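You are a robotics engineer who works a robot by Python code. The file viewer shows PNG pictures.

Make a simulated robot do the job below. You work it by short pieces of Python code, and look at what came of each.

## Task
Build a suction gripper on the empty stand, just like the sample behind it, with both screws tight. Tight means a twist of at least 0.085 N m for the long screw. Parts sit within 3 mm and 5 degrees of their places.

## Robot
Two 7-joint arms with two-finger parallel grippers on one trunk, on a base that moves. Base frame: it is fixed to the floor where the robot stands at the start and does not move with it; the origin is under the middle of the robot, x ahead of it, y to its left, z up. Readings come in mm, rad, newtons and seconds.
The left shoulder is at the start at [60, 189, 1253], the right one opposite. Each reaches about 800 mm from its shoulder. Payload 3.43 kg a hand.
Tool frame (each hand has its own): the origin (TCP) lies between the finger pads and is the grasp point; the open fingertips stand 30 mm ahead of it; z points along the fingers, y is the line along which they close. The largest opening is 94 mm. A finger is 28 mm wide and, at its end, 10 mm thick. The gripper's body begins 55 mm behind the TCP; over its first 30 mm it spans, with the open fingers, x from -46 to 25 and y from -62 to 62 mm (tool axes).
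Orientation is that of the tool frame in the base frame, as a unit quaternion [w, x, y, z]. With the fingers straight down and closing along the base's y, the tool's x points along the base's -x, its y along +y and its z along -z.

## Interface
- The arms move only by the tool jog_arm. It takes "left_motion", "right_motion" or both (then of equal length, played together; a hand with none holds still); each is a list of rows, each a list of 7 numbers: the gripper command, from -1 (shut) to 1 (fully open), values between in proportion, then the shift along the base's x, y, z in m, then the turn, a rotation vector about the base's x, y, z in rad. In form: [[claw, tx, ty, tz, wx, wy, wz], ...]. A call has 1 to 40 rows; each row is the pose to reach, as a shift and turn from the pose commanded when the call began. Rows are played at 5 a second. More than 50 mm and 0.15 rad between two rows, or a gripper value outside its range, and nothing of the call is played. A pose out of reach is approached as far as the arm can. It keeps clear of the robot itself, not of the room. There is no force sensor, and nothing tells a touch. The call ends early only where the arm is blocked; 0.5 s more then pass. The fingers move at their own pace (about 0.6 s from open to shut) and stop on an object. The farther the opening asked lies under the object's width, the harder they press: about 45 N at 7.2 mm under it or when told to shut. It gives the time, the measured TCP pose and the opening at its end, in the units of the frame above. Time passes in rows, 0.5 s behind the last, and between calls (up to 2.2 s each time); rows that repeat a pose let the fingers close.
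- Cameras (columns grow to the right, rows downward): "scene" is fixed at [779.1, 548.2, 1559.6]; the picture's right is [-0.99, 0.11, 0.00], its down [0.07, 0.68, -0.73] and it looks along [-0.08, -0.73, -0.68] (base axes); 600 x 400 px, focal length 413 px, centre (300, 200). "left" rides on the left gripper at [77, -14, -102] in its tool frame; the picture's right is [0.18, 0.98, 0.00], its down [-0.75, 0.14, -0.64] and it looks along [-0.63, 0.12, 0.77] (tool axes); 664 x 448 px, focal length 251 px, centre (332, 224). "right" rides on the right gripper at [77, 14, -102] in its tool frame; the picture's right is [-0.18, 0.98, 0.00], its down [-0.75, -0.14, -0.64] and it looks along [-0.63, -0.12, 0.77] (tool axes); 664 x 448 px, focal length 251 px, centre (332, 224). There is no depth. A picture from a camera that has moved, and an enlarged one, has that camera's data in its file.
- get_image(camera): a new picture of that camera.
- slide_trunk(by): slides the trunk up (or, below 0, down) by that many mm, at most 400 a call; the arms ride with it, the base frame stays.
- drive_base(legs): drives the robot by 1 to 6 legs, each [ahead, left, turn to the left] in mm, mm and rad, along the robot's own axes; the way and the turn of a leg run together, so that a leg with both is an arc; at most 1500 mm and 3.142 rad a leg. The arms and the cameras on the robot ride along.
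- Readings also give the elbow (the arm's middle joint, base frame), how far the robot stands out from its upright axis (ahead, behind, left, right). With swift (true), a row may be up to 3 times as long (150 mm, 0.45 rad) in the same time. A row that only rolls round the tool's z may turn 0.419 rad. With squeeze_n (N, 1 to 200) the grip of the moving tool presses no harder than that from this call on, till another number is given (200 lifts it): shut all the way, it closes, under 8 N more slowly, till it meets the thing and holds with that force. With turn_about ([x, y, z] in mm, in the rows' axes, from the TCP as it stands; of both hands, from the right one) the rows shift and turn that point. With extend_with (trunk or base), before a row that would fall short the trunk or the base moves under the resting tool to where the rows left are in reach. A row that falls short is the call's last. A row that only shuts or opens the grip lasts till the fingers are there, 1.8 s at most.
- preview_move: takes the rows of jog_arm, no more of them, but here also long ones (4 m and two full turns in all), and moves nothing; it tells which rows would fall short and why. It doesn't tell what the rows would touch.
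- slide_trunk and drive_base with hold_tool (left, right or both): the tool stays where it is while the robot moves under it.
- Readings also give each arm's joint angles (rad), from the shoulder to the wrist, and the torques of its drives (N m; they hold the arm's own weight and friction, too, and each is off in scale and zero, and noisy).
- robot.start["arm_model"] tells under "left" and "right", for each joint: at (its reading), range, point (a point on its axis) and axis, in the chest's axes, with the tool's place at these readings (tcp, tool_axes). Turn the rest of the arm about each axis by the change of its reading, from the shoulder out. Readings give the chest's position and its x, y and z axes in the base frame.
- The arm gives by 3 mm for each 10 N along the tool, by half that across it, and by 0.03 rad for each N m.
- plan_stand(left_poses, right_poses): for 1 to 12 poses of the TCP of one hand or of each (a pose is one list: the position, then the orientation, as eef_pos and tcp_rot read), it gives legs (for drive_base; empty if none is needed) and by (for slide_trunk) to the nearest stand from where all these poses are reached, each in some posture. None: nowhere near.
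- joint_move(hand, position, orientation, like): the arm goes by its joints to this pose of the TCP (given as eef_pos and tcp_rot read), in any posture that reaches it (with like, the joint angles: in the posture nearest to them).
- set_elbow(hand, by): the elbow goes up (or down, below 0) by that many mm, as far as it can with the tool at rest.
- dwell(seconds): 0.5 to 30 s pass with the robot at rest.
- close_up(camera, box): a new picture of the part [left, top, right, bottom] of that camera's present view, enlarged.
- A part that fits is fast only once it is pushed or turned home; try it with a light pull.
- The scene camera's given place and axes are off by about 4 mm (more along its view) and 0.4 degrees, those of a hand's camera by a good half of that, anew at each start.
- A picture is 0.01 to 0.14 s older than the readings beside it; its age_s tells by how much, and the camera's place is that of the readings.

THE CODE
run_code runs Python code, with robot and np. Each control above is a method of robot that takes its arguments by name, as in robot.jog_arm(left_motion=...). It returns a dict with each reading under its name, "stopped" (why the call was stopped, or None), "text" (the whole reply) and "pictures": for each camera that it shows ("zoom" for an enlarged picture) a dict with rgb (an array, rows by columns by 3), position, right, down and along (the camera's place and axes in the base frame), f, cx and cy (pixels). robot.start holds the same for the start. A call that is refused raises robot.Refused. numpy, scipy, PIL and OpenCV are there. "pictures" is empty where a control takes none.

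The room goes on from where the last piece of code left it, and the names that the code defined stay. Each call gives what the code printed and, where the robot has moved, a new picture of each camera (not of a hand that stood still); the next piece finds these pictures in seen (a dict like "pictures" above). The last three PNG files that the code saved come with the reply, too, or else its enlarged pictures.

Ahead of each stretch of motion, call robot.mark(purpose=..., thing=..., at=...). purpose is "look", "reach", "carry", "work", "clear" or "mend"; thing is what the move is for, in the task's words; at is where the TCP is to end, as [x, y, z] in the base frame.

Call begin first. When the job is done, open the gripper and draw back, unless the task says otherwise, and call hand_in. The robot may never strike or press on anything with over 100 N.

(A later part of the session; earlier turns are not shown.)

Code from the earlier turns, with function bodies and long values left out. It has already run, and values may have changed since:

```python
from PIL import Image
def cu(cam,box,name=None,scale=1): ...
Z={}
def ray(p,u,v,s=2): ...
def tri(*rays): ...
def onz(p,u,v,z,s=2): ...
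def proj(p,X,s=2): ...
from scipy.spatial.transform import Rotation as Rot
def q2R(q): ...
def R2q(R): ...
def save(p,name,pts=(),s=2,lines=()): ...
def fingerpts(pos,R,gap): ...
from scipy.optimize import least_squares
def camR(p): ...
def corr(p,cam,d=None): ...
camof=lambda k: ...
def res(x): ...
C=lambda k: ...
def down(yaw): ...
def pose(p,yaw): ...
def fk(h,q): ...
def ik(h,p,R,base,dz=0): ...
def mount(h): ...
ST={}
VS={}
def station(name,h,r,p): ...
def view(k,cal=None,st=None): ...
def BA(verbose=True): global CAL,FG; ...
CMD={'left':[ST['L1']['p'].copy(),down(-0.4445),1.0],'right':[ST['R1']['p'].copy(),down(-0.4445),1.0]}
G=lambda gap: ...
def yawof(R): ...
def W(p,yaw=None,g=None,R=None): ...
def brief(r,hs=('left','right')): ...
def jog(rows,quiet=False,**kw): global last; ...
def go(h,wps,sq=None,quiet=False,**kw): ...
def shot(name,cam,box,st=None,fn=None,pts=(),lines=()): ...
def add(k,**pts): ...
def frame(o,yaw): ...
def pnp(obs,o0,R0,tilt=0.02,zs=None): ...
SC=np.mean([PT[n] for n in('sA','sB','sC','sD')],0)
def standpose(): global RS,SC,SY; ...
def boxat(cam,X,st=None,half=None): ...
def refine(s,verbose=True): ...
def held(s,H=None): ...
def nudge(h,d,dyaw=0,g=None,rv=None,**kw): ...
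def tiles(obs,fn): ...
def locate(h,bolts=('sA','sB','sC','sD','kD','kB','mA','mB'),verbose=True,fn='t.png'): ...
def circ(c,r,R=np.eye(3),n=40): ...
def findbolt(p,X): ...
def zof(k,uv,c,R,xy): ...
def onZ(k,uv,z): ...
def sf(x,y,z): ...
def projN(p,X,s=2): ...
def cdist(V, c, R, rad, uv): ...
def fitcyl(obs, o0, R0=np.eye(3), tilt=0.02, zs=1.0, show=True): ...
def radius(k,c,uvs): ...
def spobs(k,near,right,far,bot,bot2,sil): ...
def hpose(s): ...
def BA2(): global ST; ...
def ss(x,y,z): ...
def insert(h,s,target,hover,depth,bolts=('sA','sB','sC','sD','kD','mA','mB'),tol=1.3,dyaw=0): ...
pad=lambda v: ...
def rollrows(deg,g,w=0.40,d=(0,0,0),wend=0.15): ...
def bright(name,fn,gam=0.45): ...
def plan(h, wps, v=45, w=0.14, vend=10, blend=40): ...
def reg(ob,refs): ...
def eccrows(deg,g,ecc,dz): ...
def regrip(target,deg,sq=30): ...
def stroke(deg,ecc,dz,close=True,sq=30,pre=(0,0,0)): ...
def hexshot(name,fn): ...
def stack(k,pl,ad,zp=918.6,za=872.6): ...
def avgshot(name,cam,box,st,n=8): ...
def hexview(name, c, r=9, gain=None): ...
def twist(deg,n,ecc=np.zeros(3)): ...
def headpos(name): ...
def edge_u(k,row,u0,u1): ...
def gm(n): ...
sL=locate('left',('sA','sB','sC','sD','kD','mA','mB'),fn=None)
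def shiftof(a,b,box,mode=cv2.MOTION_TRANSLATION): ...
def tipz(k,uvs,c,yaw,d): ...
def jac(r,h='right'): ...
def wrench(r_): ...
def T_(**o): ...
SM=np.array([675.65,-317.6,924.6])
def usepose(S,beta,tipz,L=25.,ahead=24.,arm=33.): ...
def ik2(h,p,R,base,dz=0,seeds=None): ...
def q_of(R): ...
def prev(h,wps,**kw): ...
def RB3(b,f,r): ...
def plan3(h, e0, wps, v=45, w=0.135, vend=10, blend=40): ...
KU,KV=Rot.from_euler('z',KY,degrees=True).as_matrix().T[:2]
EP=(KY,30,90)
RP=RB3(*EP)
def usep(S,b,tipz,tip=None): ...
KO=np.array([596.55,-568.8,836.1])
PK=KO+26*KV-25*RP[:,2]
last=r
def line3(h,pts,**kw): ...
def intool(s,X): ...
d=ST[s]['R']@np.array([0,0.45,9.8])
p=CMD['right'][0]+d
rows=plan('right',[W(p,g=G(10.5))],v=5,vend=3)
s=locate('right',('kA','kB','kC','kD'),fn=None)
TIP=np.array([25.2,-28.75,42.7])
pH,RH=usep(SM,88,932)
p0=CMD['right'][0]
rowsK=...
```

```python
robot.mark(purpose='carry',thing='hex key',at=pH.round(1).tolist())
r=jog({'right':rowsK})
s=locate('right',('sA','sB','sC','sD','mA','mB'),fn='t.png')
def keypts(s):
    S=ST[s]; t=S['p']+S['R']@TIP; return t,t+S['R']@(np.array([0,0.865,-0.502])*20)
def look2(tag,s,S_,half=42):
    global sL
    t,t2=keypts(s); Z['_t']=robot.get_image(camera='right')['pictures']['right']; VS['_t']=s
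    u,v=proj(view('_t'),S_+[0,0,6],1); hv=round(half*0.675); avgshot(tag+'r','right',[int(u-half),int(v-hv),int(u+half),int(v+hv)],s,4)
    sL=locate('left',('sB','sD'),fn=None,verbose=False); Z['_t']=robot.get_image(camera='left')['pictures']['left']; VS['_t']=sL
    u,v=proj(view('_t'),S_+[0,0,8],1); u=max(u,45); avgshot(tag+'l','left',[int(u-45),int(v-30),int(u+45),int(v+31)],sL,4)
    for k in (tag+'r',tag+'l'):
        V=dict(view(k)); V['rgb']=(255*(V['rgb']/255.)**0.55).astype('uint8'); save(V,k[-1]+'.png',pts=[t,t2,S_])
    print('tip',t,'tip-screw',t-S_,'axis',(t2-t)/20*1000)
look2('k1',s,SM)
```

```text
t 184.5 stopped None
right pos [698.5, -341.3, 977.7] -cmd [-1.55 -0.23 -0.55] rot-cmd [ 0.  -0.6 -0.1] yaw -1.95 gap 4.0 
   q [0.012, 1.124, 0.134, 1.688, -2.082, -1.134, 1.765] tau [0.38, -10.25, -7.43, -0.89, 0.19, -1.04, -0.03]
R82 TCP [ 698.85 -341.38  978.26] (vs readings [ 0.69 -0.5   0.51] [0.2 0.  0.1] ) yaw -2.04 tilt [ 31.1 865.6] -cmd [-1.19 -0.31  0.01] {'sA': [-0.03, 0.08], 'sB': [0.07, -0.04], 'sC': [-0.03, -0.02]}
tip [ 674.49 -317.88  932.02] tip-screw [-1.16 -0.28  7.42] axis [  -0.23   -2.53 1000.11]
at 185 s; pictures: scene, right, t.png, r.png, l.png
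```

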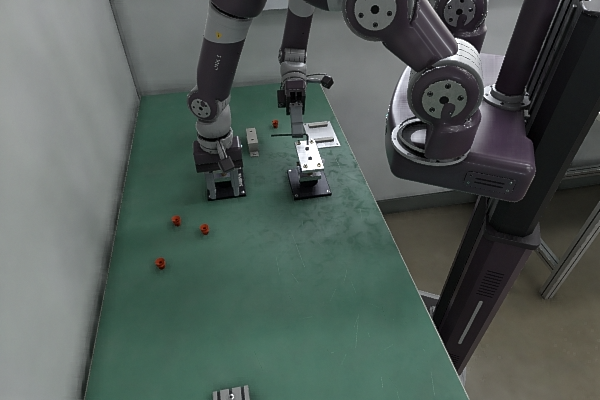

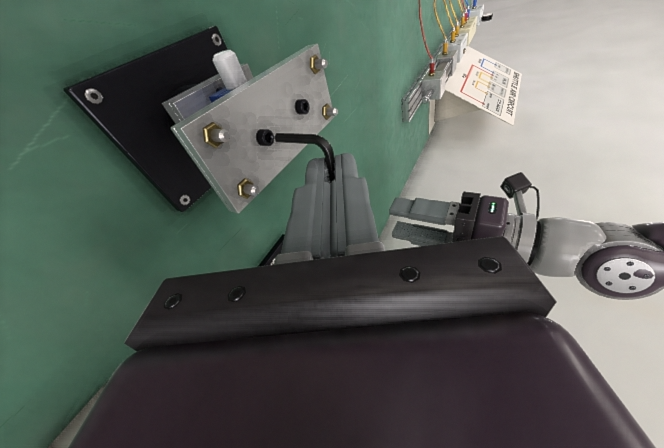

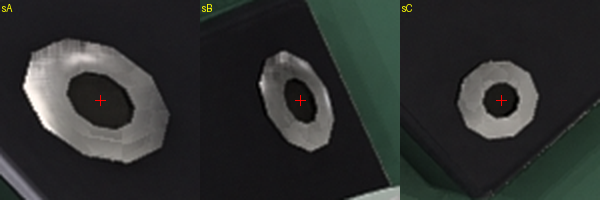

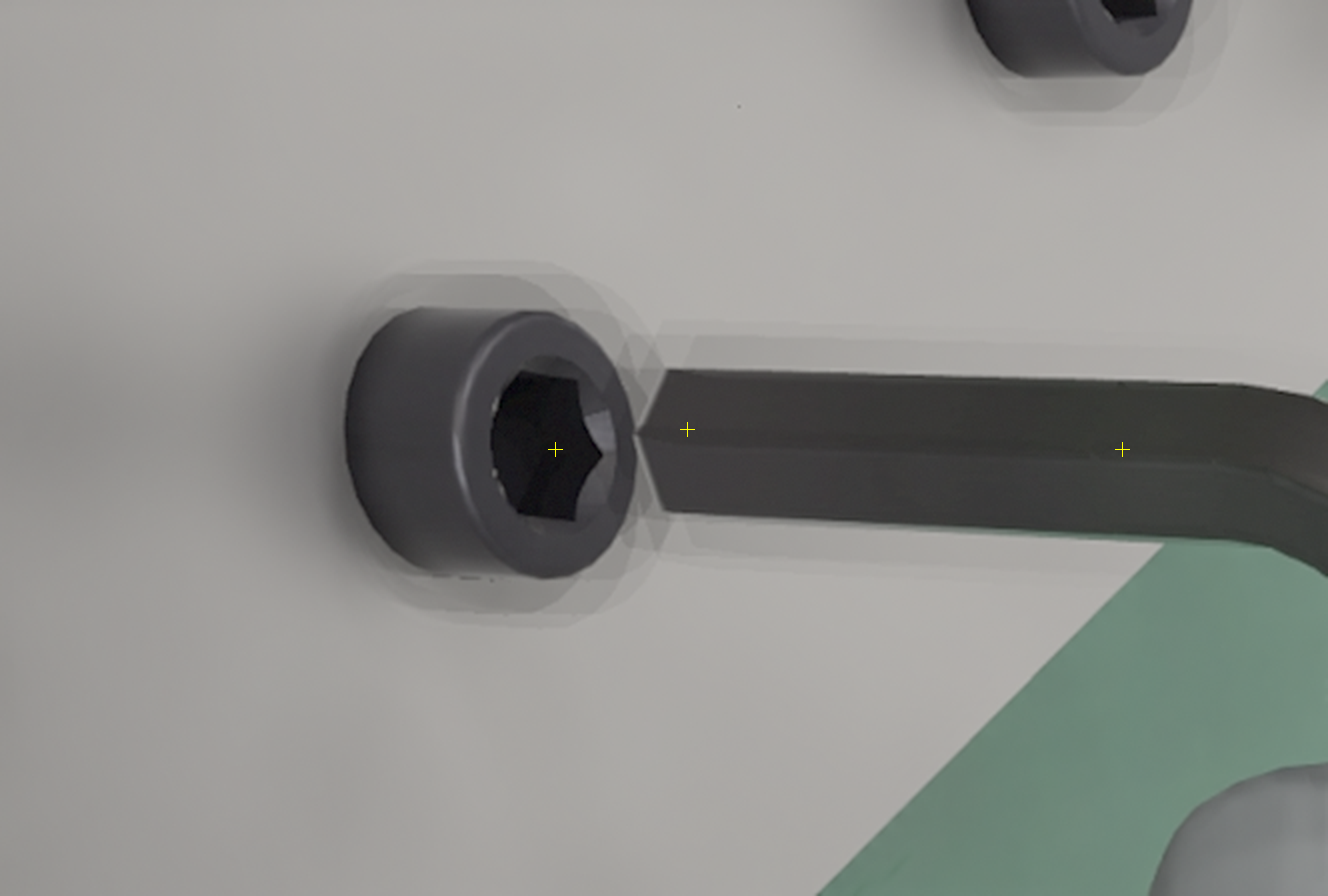

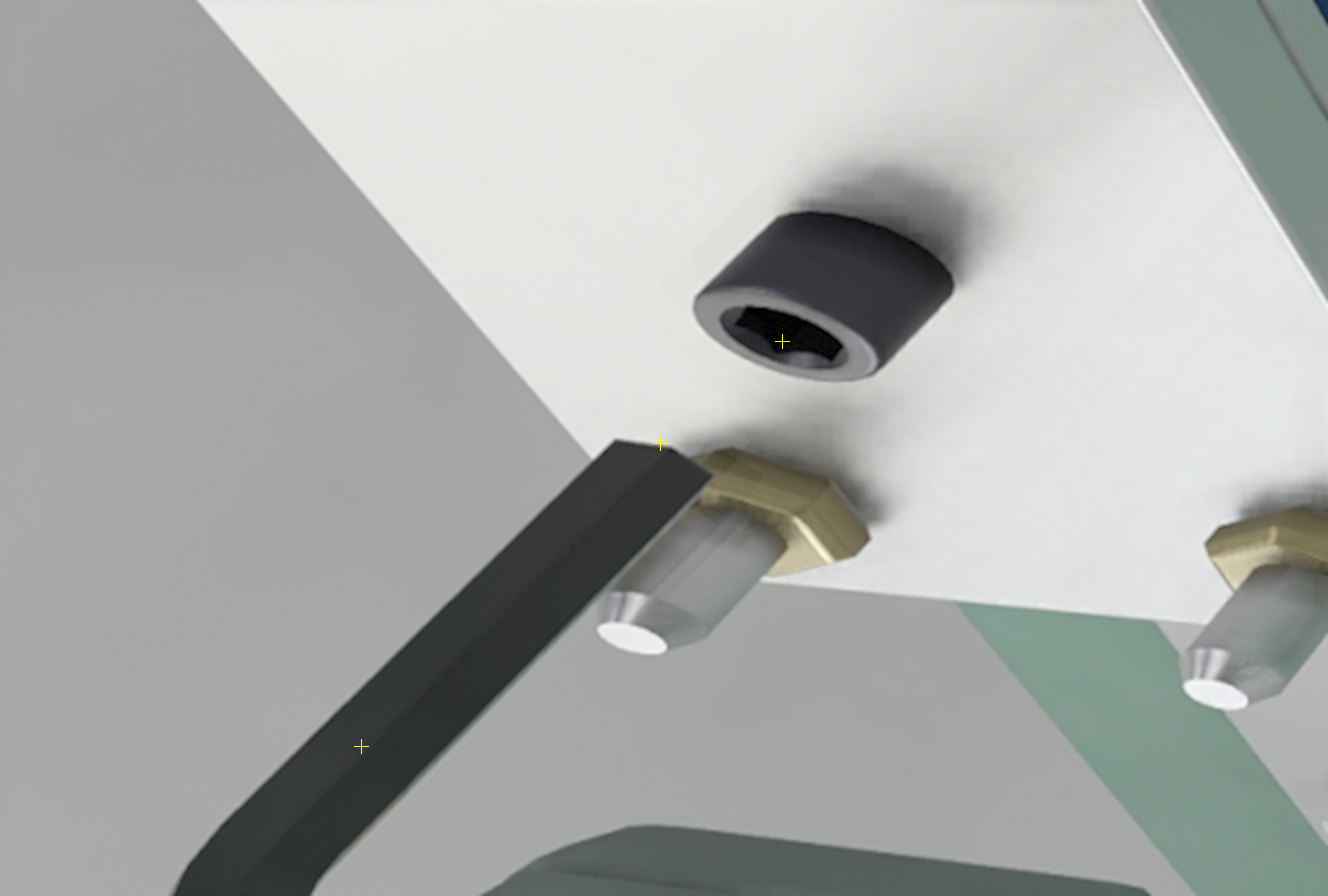

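```python
RH_=2.887
def hv(a,z=0): return (RH_*np.cos(np.radians(a)),RH_*np.sin(np.radians(a)),z)
def fitkey(s,S_,refs,verts,edges,az0):
    sh={k:proj(view(k),S_)-np.array(uv) for k,uv in refs.items()}; print({k:v.round(1) for k,v in sh.items()})
    t,_=keypts(s); V={k:view(k) for k in refs}
    def f(x):
        R=Rot.from_rotvec([x[3],x[4],0]).as_matrix()@Rot.from_euler('z',az0+x[5],degrees=True).as_matrix(); o=t+x[:3]; r=[]
        for k,a,uv in verts: r+=list((proj(V[k],o+R@hv(a))-(np.array(uv)+sh[k]))/2)
        for k,a,uv in edges:
            A=proj(V[k],o+R@hv(a)); B=proj(V[k],o+R@hv(a,20)); n=(B-A)/np.linalg.norm(B-A); d=np.array(uv)+sh[k]-A; r.append((d[0]*n[1]-d[1]*n[0])/2)
        return np.r_[r,x[:3]/1.0,x[3:5]/0.03,x[5]/1.0]
    x=least_squares(f,np.zeros(6),x_scale=[1,1,1,.02,.02,1]); o=t+x.x[:3]
    print('tip-screw',o-S_,'vs model',x.x[:3],'axis mrad',(1000*x.x[4]).round(1),(-1000*x.x[3]).round(1),'daz',x.x[5].round(1),'res',(2*x.fun[:-6]).round(0)); return o
o=fitkey(s,SM,{'k1r':(553,445),'k1l':(784,337)},[('k1r',90,(668,369)),('k1r',150,(637,434)),('k1r',210,(663,511)),('k1l',270,(616,440)),('k1l',330,(671,448)),('k1l',30,(712,477))],[('k1r',90,(1200,383)),('k1r',210,(1200,538)),('k1l',270,(230,818)),('k1l',30,(330,868))],88)
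print('tip in tool',intool(s,o))
```

```text
{'k1r': array([2.9, 4.5]), 'k1l': array([-2. ,  4.8])}
tip-screw [-0.96 -1.8   8.81] vs model [ 0.21 -1.52  1.4 ] axis mrad 16.6 69.8 daz -4.2 res [   0.    2.    1.    1.   -3.    4.  100.   43.    7.    5.  -93.  -34.   -5.   -5. -100.  112.]
tip in tool [ 24.94 -28.3   40.69]
at 185 s; pictures: none, as the robot has not moved
```

```python
o=fitkey(s,SM,{'k1r':(553,445),'k1l':(784,337)},[('k1r',90,(668,369)),('k1r',150,(637,434)),('k1r',210,(663,511)),('k1l',30,(616,440)),('k1l',330,(671,448)),('k1l',270,(712,477))],[('k1r',90,(1200,383)),('k1r',210,(1200,538)),('k1l',30,(230,818)),('k1l',270,(330,868))],88)
print('tip in tool',intool(s,o))
print(tri(ray(view('k1r'),553,445),ray(view('sm'),*proj(view('sm'),SM))))
```

```text
{'k1r': array([2.9, 4.5]), 'k1l': array([-2. ,  4.8])}
tip-screw [-0.97 -1.42  8.67] vs model [ 0.2  -1.14  1.26] axis mrad -4.3 3.8 daz -0.9 res [ 0. -1.  0.  1. -0.  2. -2. -1. -0.  0.  2. -0. -1.  2.  1. -0.]
tip in tool [ 24.96 -28.23  41.09]
(array([ 675.56, -317.6 ,  924.57]), array([0.09, 0.09]))
at 185 s; pictures: none, as the robot has not moved
```

```python
TIP=intool(s,o)
robot.mark(purpose='work',thing='first screw, with the hex key',at=(CMD['right'][0]+[1,1.4,-11]).round(1).tolist())
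r=nudge('right',np.array([0.97,1.42,-7.0]),v=4,vend=2)
s=locate('right',('sA','sB','sC','sD','mA','mB'),fn=None); look2('k2',s,SM)
```

```text
t 185.7 stopped None
right pos [699.9, -339.9, 971.6] -cmd [-1.12 -0.25  0.35] rot-cmd [-0.  -1.6  1.7] yaw -1.75 gap 4.0 
   q [0.009, 1.145, 0.136, 1.67, -2.075, -1.131, 1.759] tau [0.4, -10.1, -7.71, -1.0, 0.2, -1.13, -0.04]
R84 TCP [ 700.14 -340.36  971.37] (vs readings [ 0.48 -0.86 -0.77] [-0.2 -0.1 -0.6] ) yaw -1.85 tilt [ 30.6 865.4] -cmd [-0.88 -0.71  0.12] {'sA': [-0.02, -0.05], 'sB': [0.02, 0.08], 'sC': [-0.03, -0.0]}
tip [ 675.99 -318.05  926.34] tip-screw [ 0.34 -0.45  1.74] axis [  -1.41   -2.08 1000.11]
at 186 s; pictures: scene, right, r.png, l.png
```

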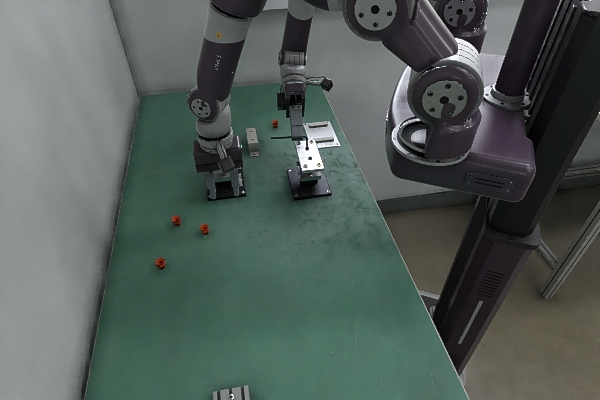

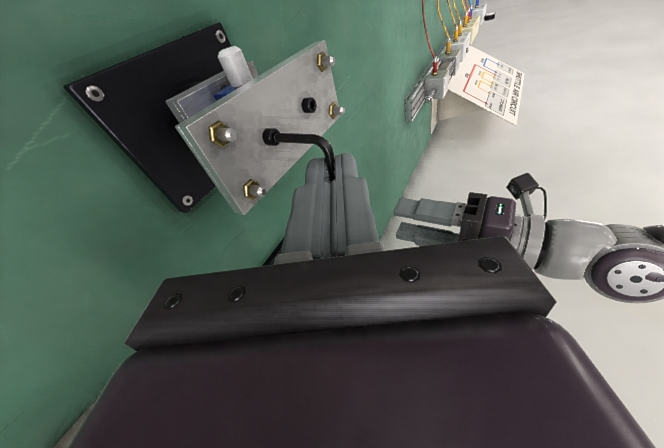

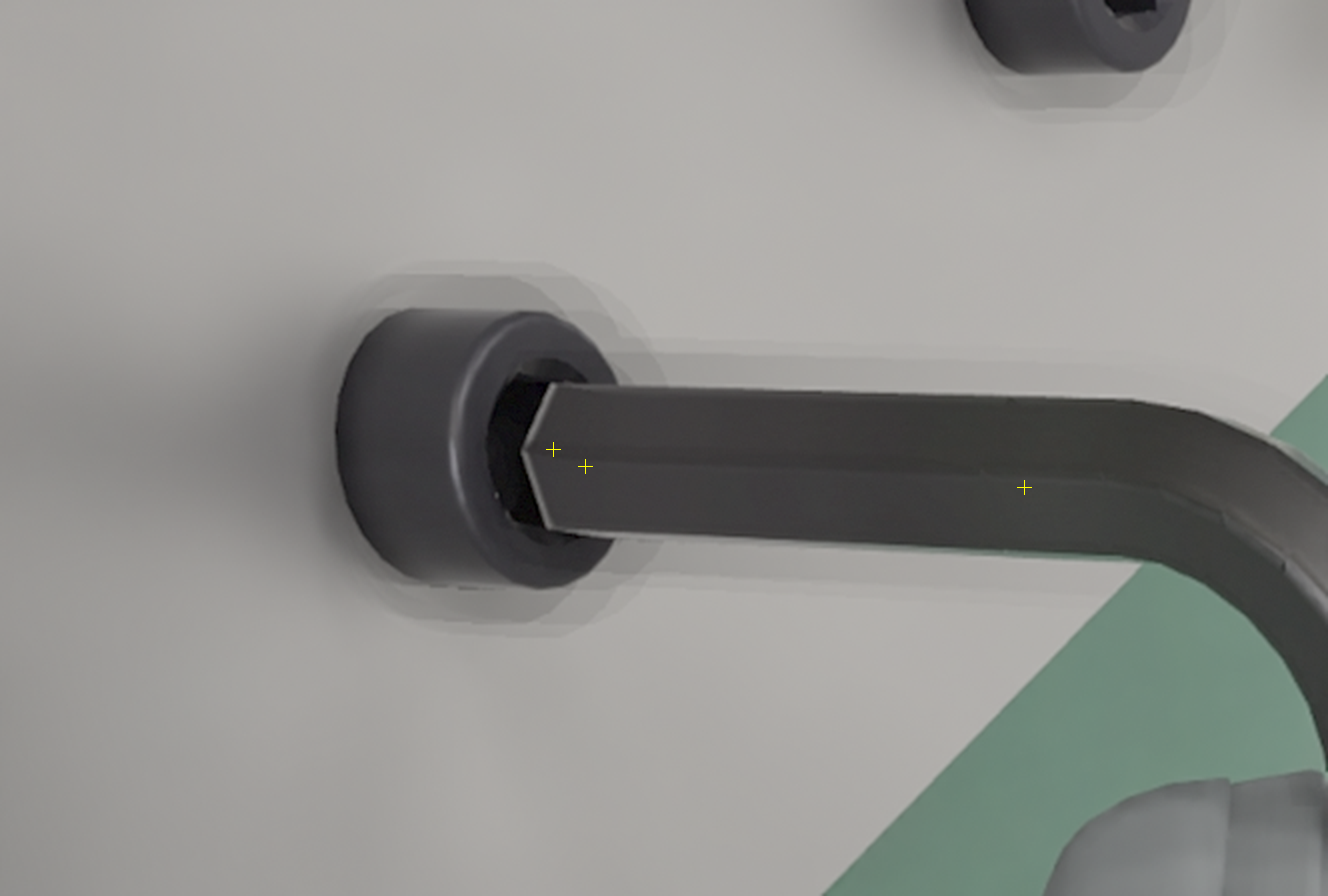

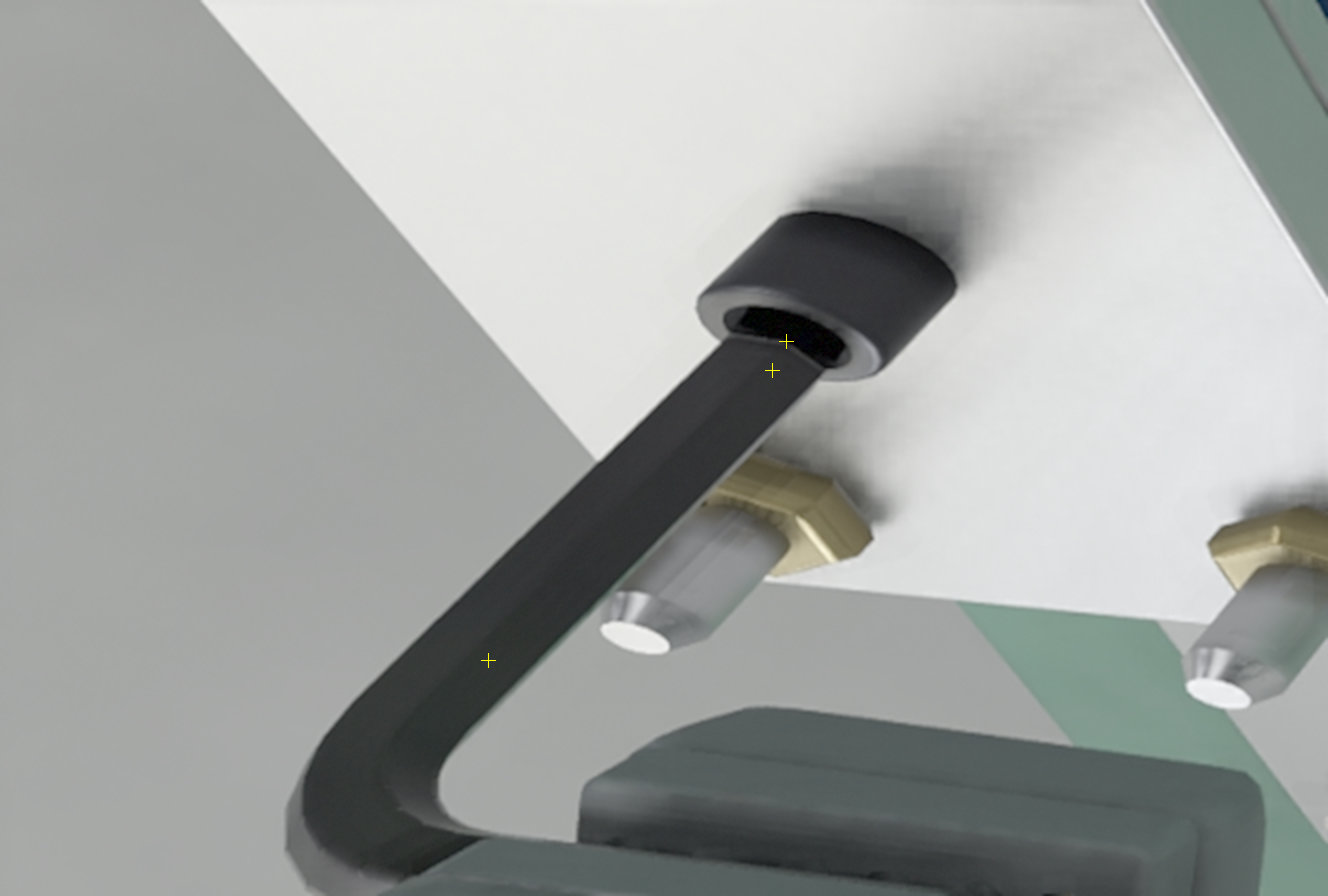

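```python
p=CMD['right'][0].copy(); e=np.array([-0.25,0.3,0])
r=go('right',[W(p+e+[0,0,-1]),W(p+e+[0,0,-6.3])],v=2,vend=1.2,blend=0.3)
s=locate('right',('sA','sB','sC','sD','mA','mB'),fn=None); look2('k3',s,SM)
```

```text
t 186.8 stopped None
right pos [699.5, -340.4, 967.3] -cmd [-1.27 -1.05  2.35] rot-cmd [ 1.7 -0.6 -0.1] yaw -1.95 gap 4.0 
   q [0.007, 1.161, 0.136, 1.658, -2.075, -1.131, 1.758] tau [0.4, -9.19, -7.01, -0.92, -0.1, -0.36, -0.07]
R86 TCP [ 700.15 -340.16  966.69] (vs readings [0.53 0.03 0.06] [-0.2 -0.3  0.3] ) yaw -1.99 tilt [ 30.5 865.9] -cmd [-0.62 -0.81  1.74] {'sA': [0.0, -0.01], 'sB': [-0.06, 0.0], 'sC': [0.07, 0.02]}
tip [ 675.97 -317.78  921.71] tip-screw [ 0.32 -0.18 -2.89] axis [  -0.3    -3.12 1000.11]
at 187 s; pictures: scene, right, r.png, l.png
```

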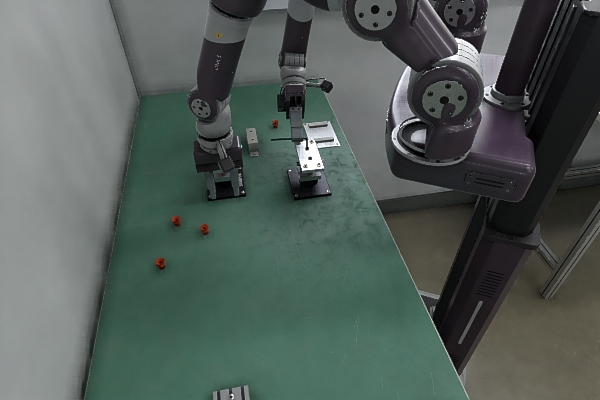

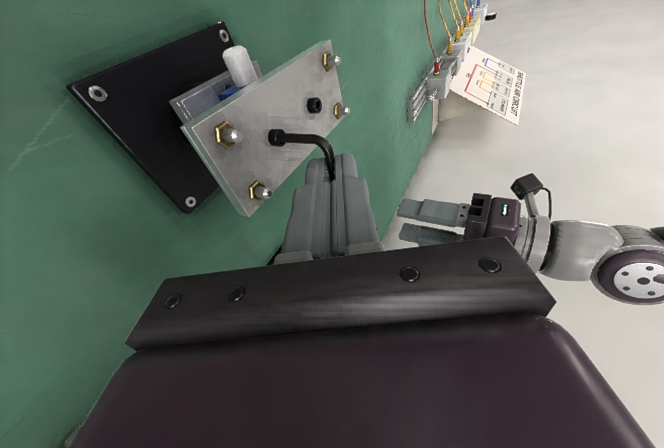

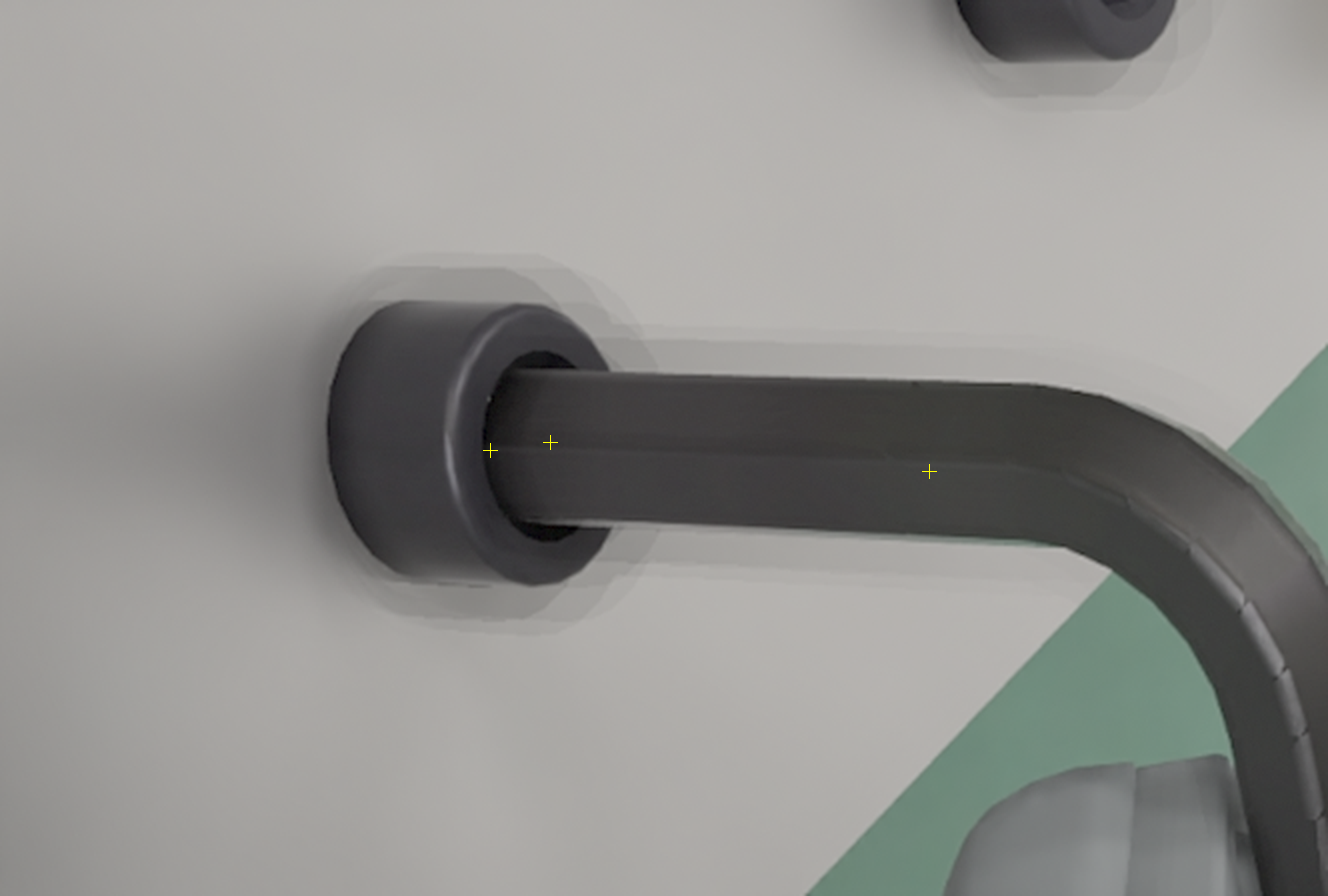

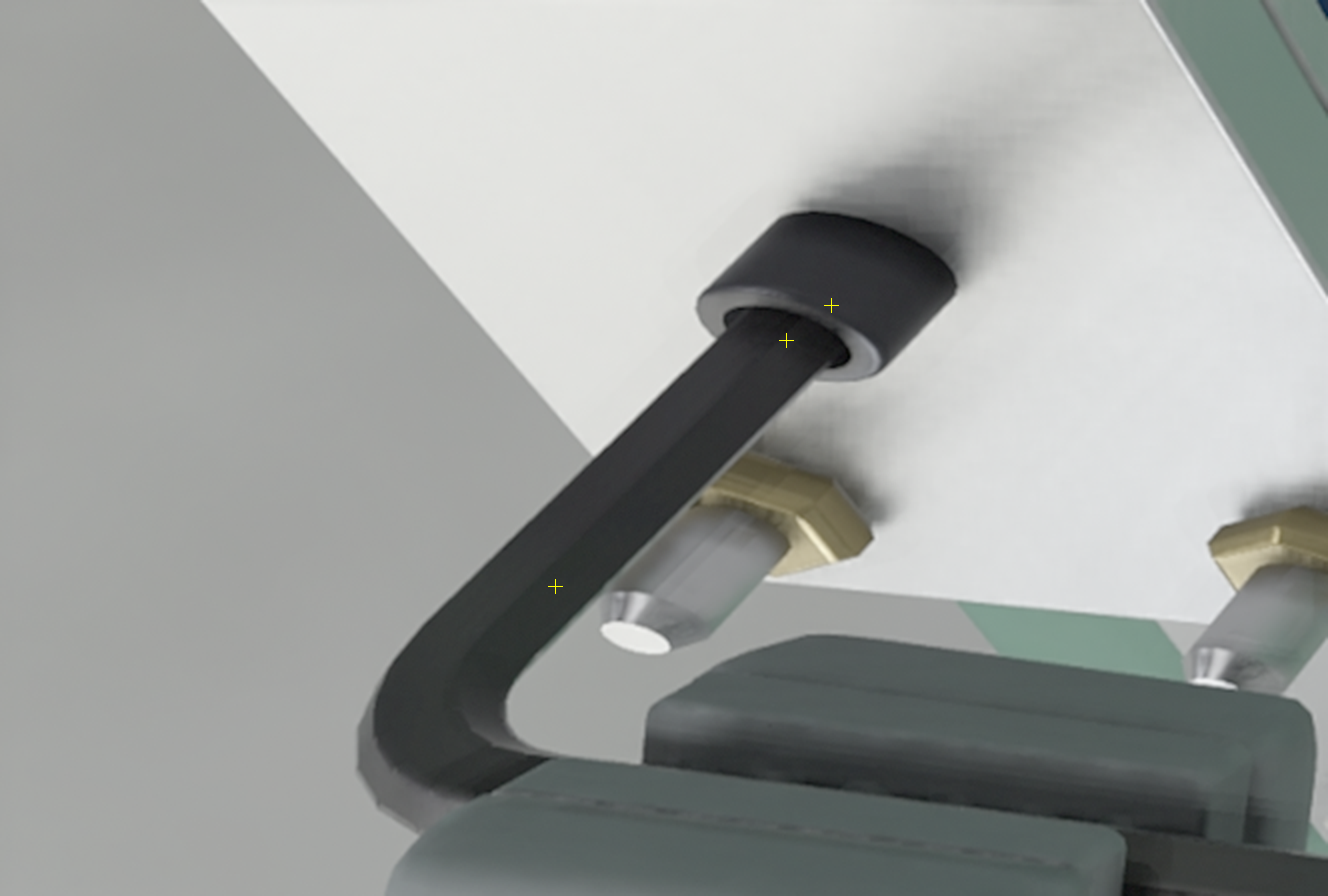

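```python
def keystate(tag,S_,ref=None):
    s=locate('right',('sA','sB','sC','sD','mA','mB'),fn=None,verbose=False); S=ST[s]; t,_=keypts(s)
    print('t',last['t'],'heading',round(np.degrees(np.arctan2(S['R'][1,2],S['R'][0,2])),2),'rot-cmd mrad',(1000*Rot.from_matrix(S['R']@CMD['right'][1].T).as_rotvec()).round(1),'pos-cmd',S['p']-CMD['right'][0],'tip-screw',t-S_,'tau',last['right_joint torques'],'gap',last['right_finger_gap'])
    avgshot(tag,'right',[255,110,355,178],s,3); shot(tag+'w','right',[150,20,450,222],s,'w.png')
    if ref: print('key shift in hand px (17 px/mm/2)',shiftof(ref,tag,(170,130,420,250)),shiftof(ref,tag,(440,200,560,400)))
    Image.fromarray(np.hstack([gm(ref or tag),gm(tag)])).save('cmp.png'); return s
def keyturn(deg,n,dz=0):
    ecc=CMD['right'][1]@TIP; ecc[2]=0; rows=twist(deg,n,ecc)
    for i,x in enumerate(rows): x[3]+=dz/1000*(i+1)/n
    return jog({'right':rows},quiet=True)
s=keystate('m0',SM)
r=keyturn(-12,4); s=keystate('m1',SM,'m0')
```

```text
t 186.8 heading 87.98 rot-cmd mrad [ 0.9 -0.2 -0.2] pos-cmd [-0.62 -0.81  1.75] tip-screw [ 0.32 -0.18 -2.88] tau [0.4, -9.19, -7.01, -0.92, -0.1, -0.36, -0.07] gap 4.0
t 187.9 heading 76.75 rot-cmd mrad [ 1.7 -3.1 14.6] pos-cmd [-0.59 -0.84  1.25] tip-screw [ 0.08 -0.46 -3.41] tau [0.2, -8.48, -6.61, -0.57, -0.09, -0.41, 0.05] gap 4.0
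key shift in hand px (17 px/mm/2) (array([ 5.38, -0.12], dtype=float32), 0.9772) (array([-0.21,  0.83], dtype=float32), 0.991)
at 188 s; pictures: scene, right, w.png, cmp.png
```

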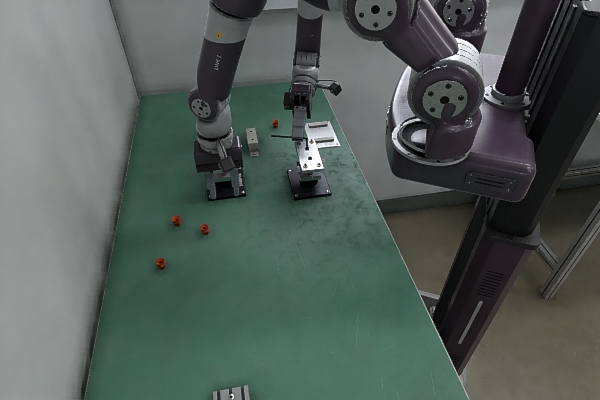

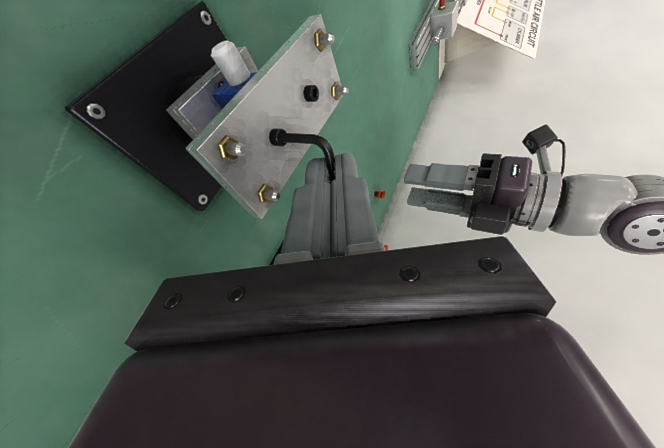

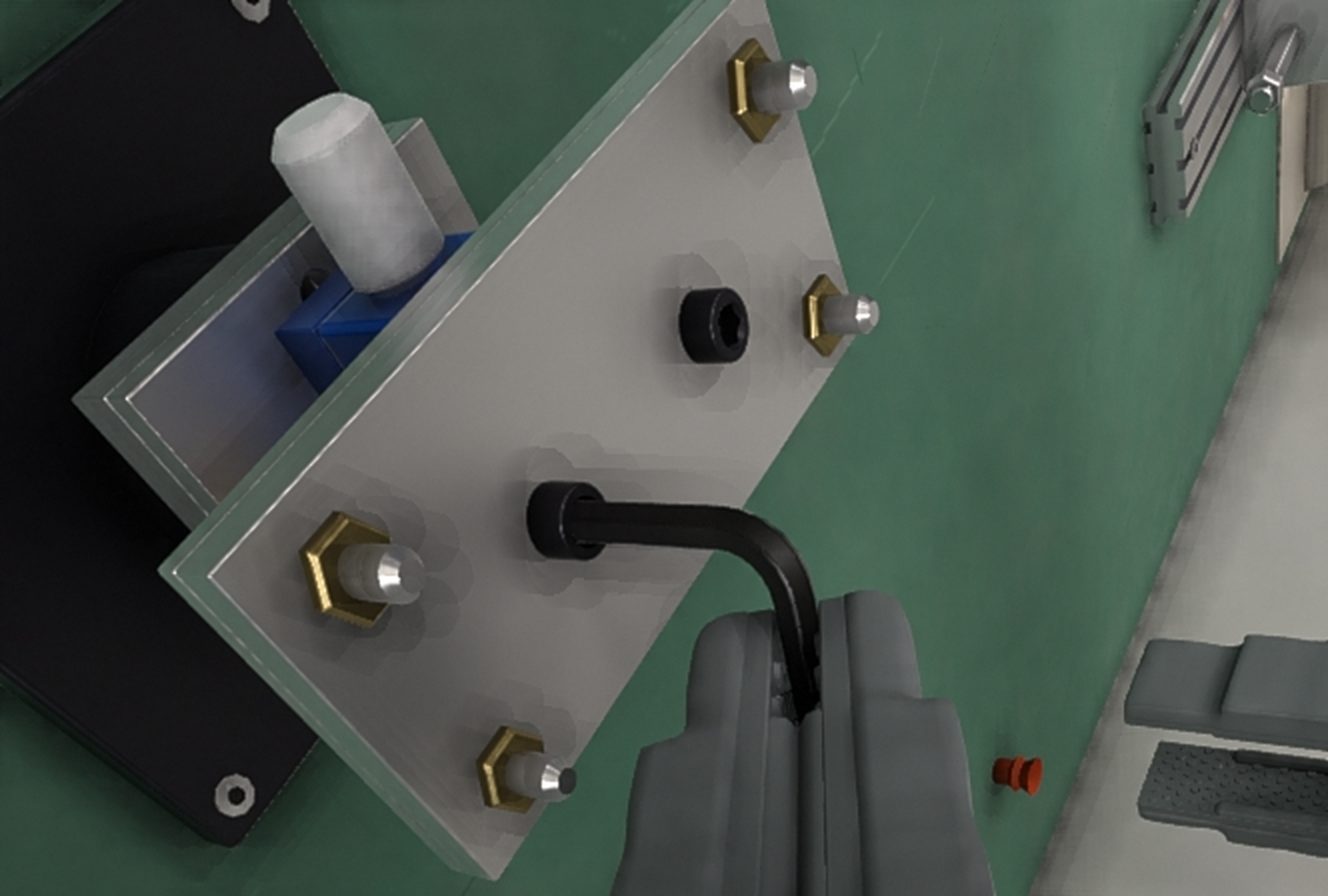

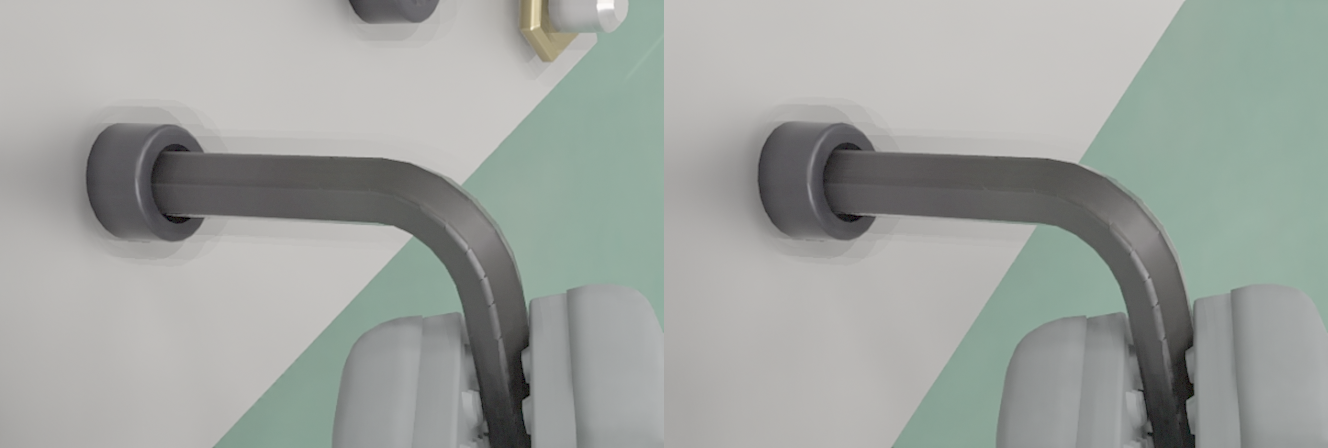

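```python
brief(last,['right'])
s=keystate('m1b',SM,'m1')
def nipfit(k,uvs,ids):
    P=np.array([(RS.T@(onZ(k,uv,929.7)-SC))[:2] for uv in uvs]); M=np.array(ids,float)*[17,49.55]; Pc=P-P.mean(0); Mc=M-M.mean(0)
    th=np.arctan2(np.sum(Mc[:,0]*Pc[:,1]-Mc[:,1]*Pc[:,0]),np.sum(Mc*Pc)); R2=np.array([[np.cos(th),-np.sin(th)],[np.sin(th),np.cos(th)]]); t=P.mean(0)-R2@M.mean(0)
    print('stack centre',t,'yaw',round(np.degrees(th),2),'res',(Pc-Mc@R2.T).round(2).tolist()); return t,th
nipfit('m1w',[(409,574),(567,780),(809,83),(872,313)],[(-1,-1),(1,-1),(-1,1),(1,1)])
nipfit('pl1',[(212,437),(1092,192),(1108,501),(327,686)],[(-1,-1),(-1,1),(1,1),(1,-1)])
```

```text
t 187.9 stopped None
right pos [694.6, -345.0, 966.3] -cmd [-0.99 -1.11  1.35] rot-cmd [ 1.5 -2.9  4.3] yaw -13.51 gap 4.0 
   q [0.058, 1.098, 0.208, 1.772, -1.868, -1.068, 1.639] tau [0.2, -8.48, -6.61, -0.57, -0.09, -0.41, 0.05]
t 187.9 heading 76.75 rot-cmd mrad [ 1.7 -3.1 14.5] pos-cmd [-0.59 -0.85  1.27] tip-screw [ 0.08 -0.47 -3.39] tau [0.2, -8.48, -6.61, -0.57, -0.09, -0.41, 0.05] gap 4.0
key shift in hand px (17 px/mm/2) (array([-0., -0.], dtype=float32), 1.0) (array([-0.  , -0.01], dtype=float32), 1.0)
stack centre [ 0.03 -0.07] yaw -1.6 res [[-0.09, -0.24], [0.05, -0.0], [0.23, 0.11], [-0.18, 0.13]]
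stack centre [-0.01  0.36] yaw -1.17 res [[0.11, 0.13], [-0.23, 0.04], [0.17, -0.01], [-0.06, -0.16]]
at 188 s; pictures: w.png, cmp.png
```

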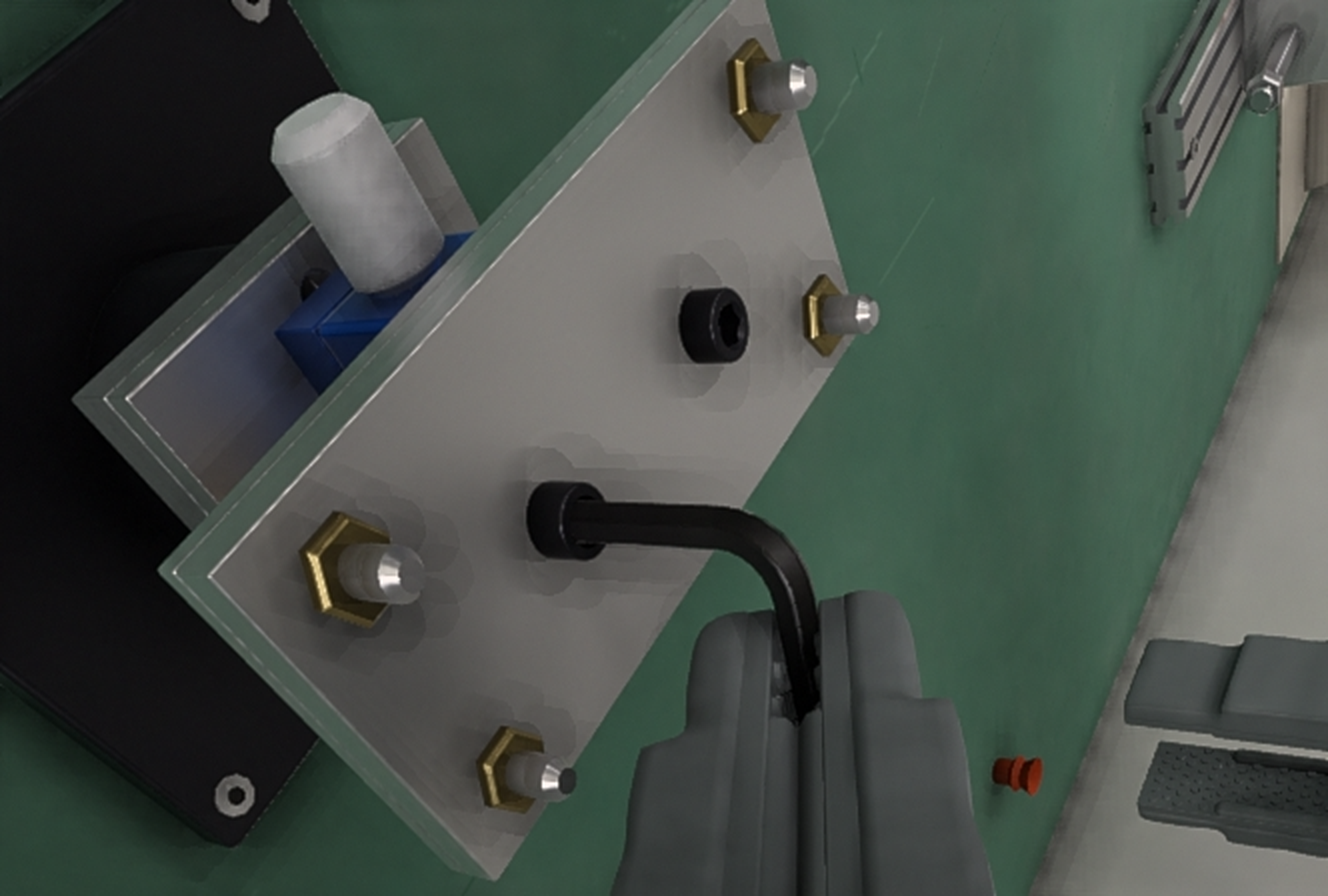

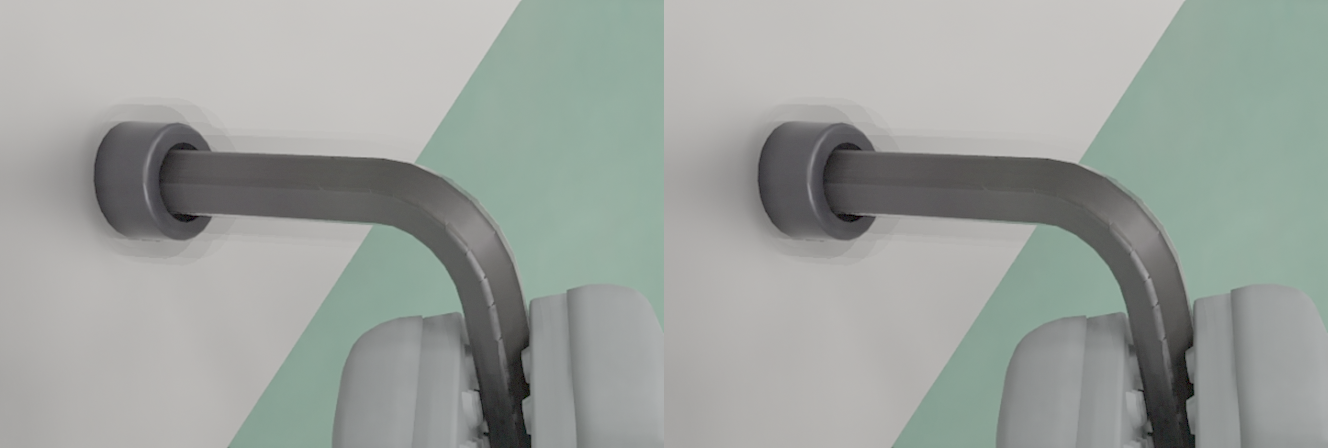

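```python
def keyturn(deg,fr=(0.3,0.6,0.85,0.97,1.0)):
    ecc=CMD['right'][1]@TIP; ecc[2]=0; rows=[twist(deg*t,1,ecc)[0] for t in fr]
    return jog({'right':rows})
r=keyturn(-10); s=keystate('m2',SM,'m1')
```

```text
t 189.1 stopped None
right pos [692.0, -346.3, 966.3] -cmd [1.36 0.49 1.35] rot-cmd [ 2.7 -4.   9.9] yaw -23.17 gap 4.1 
   q [0.089, 1.049, 0.274, 1.859, -1.67, -1.045, 1.52] tau [-0.21, -8.19, -5.44, 0.18, -0.04, 0.05, 0.19]
t 189.1 heading 66.54 rot-cmd mrad [ 2.2 -3.4 10.7] pos-cmd [-0.35 -0.49  1.06] tip-screw [ 0.41  0.03 -3.57] tau [-0.21, -8.19, -5.44, 0.18, -0.04, 0.05, 0.19] gap 4.1
key shift in hand px (17 px/mm/2) (array([-2.25, -0.17], dtype=float32), 0.9847) (array([0.03, 0.44], dtype=float32), 0.9925)
at 189 s; pictures: scene, right, w.png, cmp.png
```

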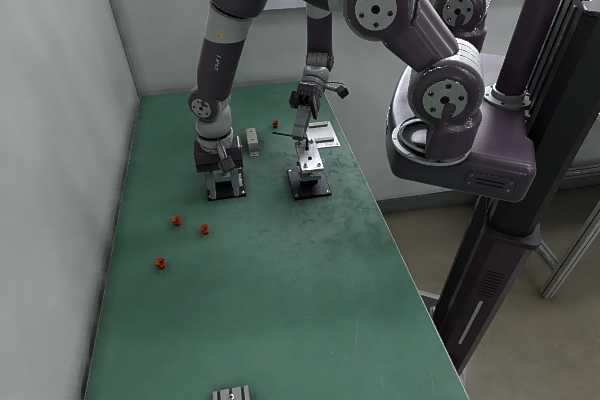

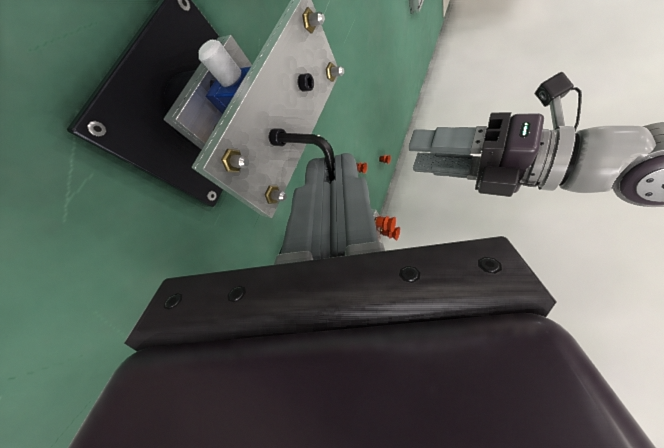

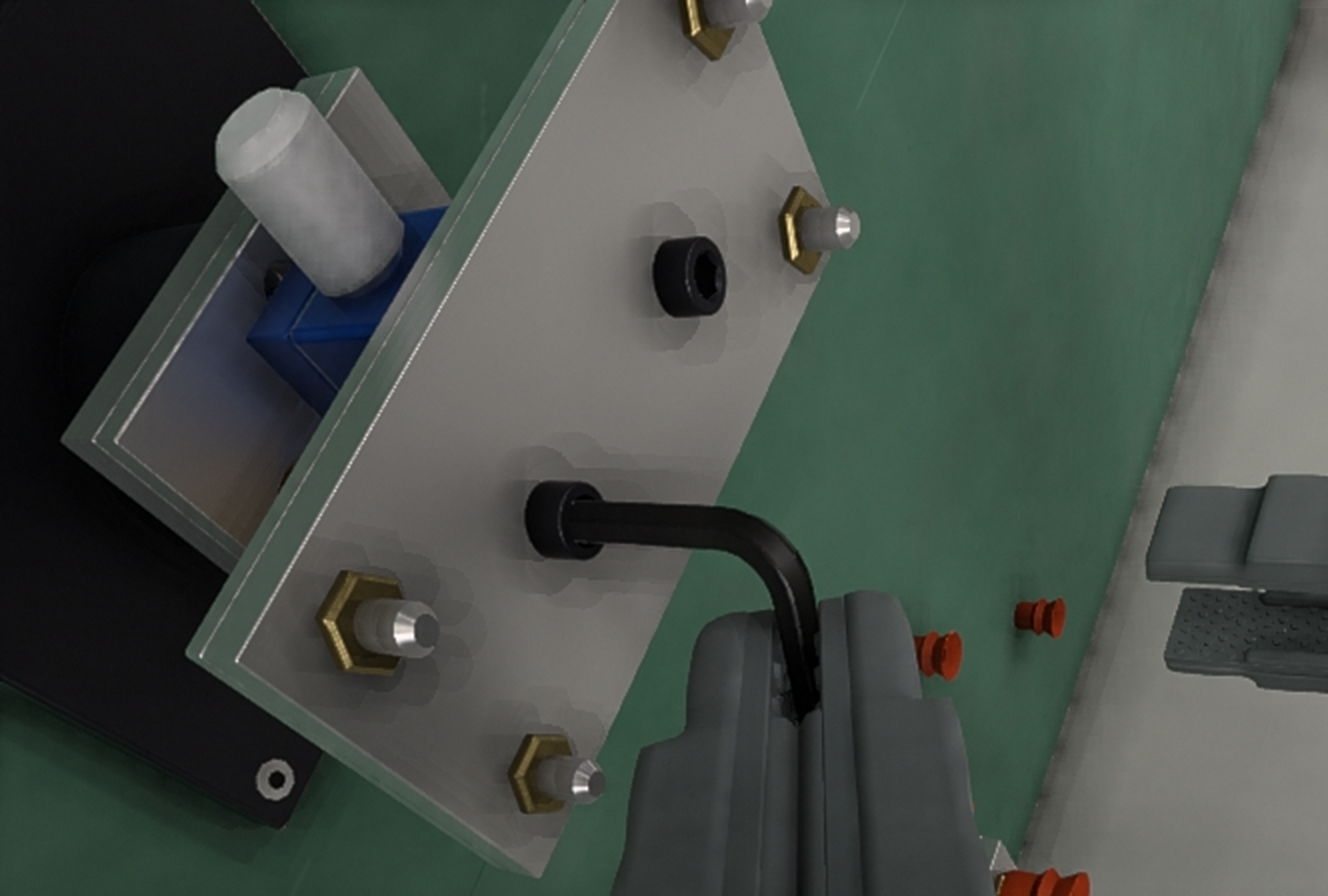

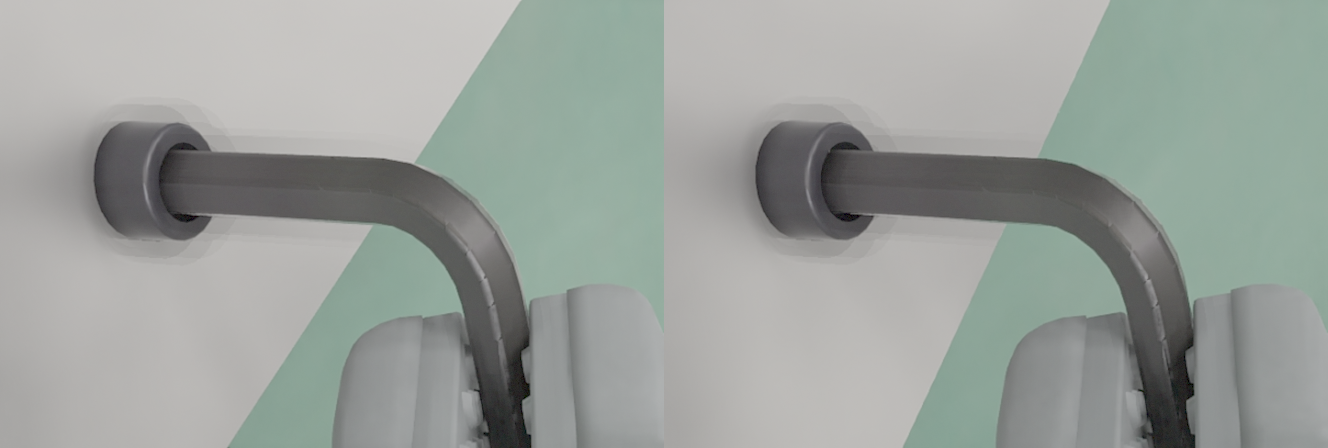

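```python
nipfit('m2w',[(427,633),(595,782),(851,227)],[(-1,-1),(1,-1),(1,1)])
r=keyturn(-4,(0.5,0.9,1.0)); s=keystate('m3',SM,'m2')
```

```text
stack centre [-0.18 -0.12] yaw -1.21 res [[0.46, 0.27], [-0.35, 0.25], [-0.11, -0.53]]
t 189.8 stopped None
right pos [690.0, -347.8, 966.2] -cmd [ 1.47 -0.1   1.25] rot-cmd [ 4.6 -3.3 11.7] yaw -27.25 gap 4.1 
   q [0.099, 1.035, 0.3, 1.89, -1.59, -1.051, 1.471] tau [0.86, -7.46, -5.56, 0.24, 0.26, 0.19, 0.16]
t 189.8 heading 62.66 rot-cmd mrad [ 4.2 -3.1 11.9] pos-cmd [ 0.   -1.13  1.15] tip-screw [ 0.7  -0.51 -3.41] tau [0.86, -7.46, -5.56, 0.24, 0.26, 0.19, 0.16] gap 4.1
key shift in hand px (17 px/mm/2) (array([-0.92, -0.38], dtype=float32), 0.9954) (array([-0.09,  0.32], dtype=float32), 0.9973)
at 190 s; pictures: scene, right, w.png, cmp.png
```

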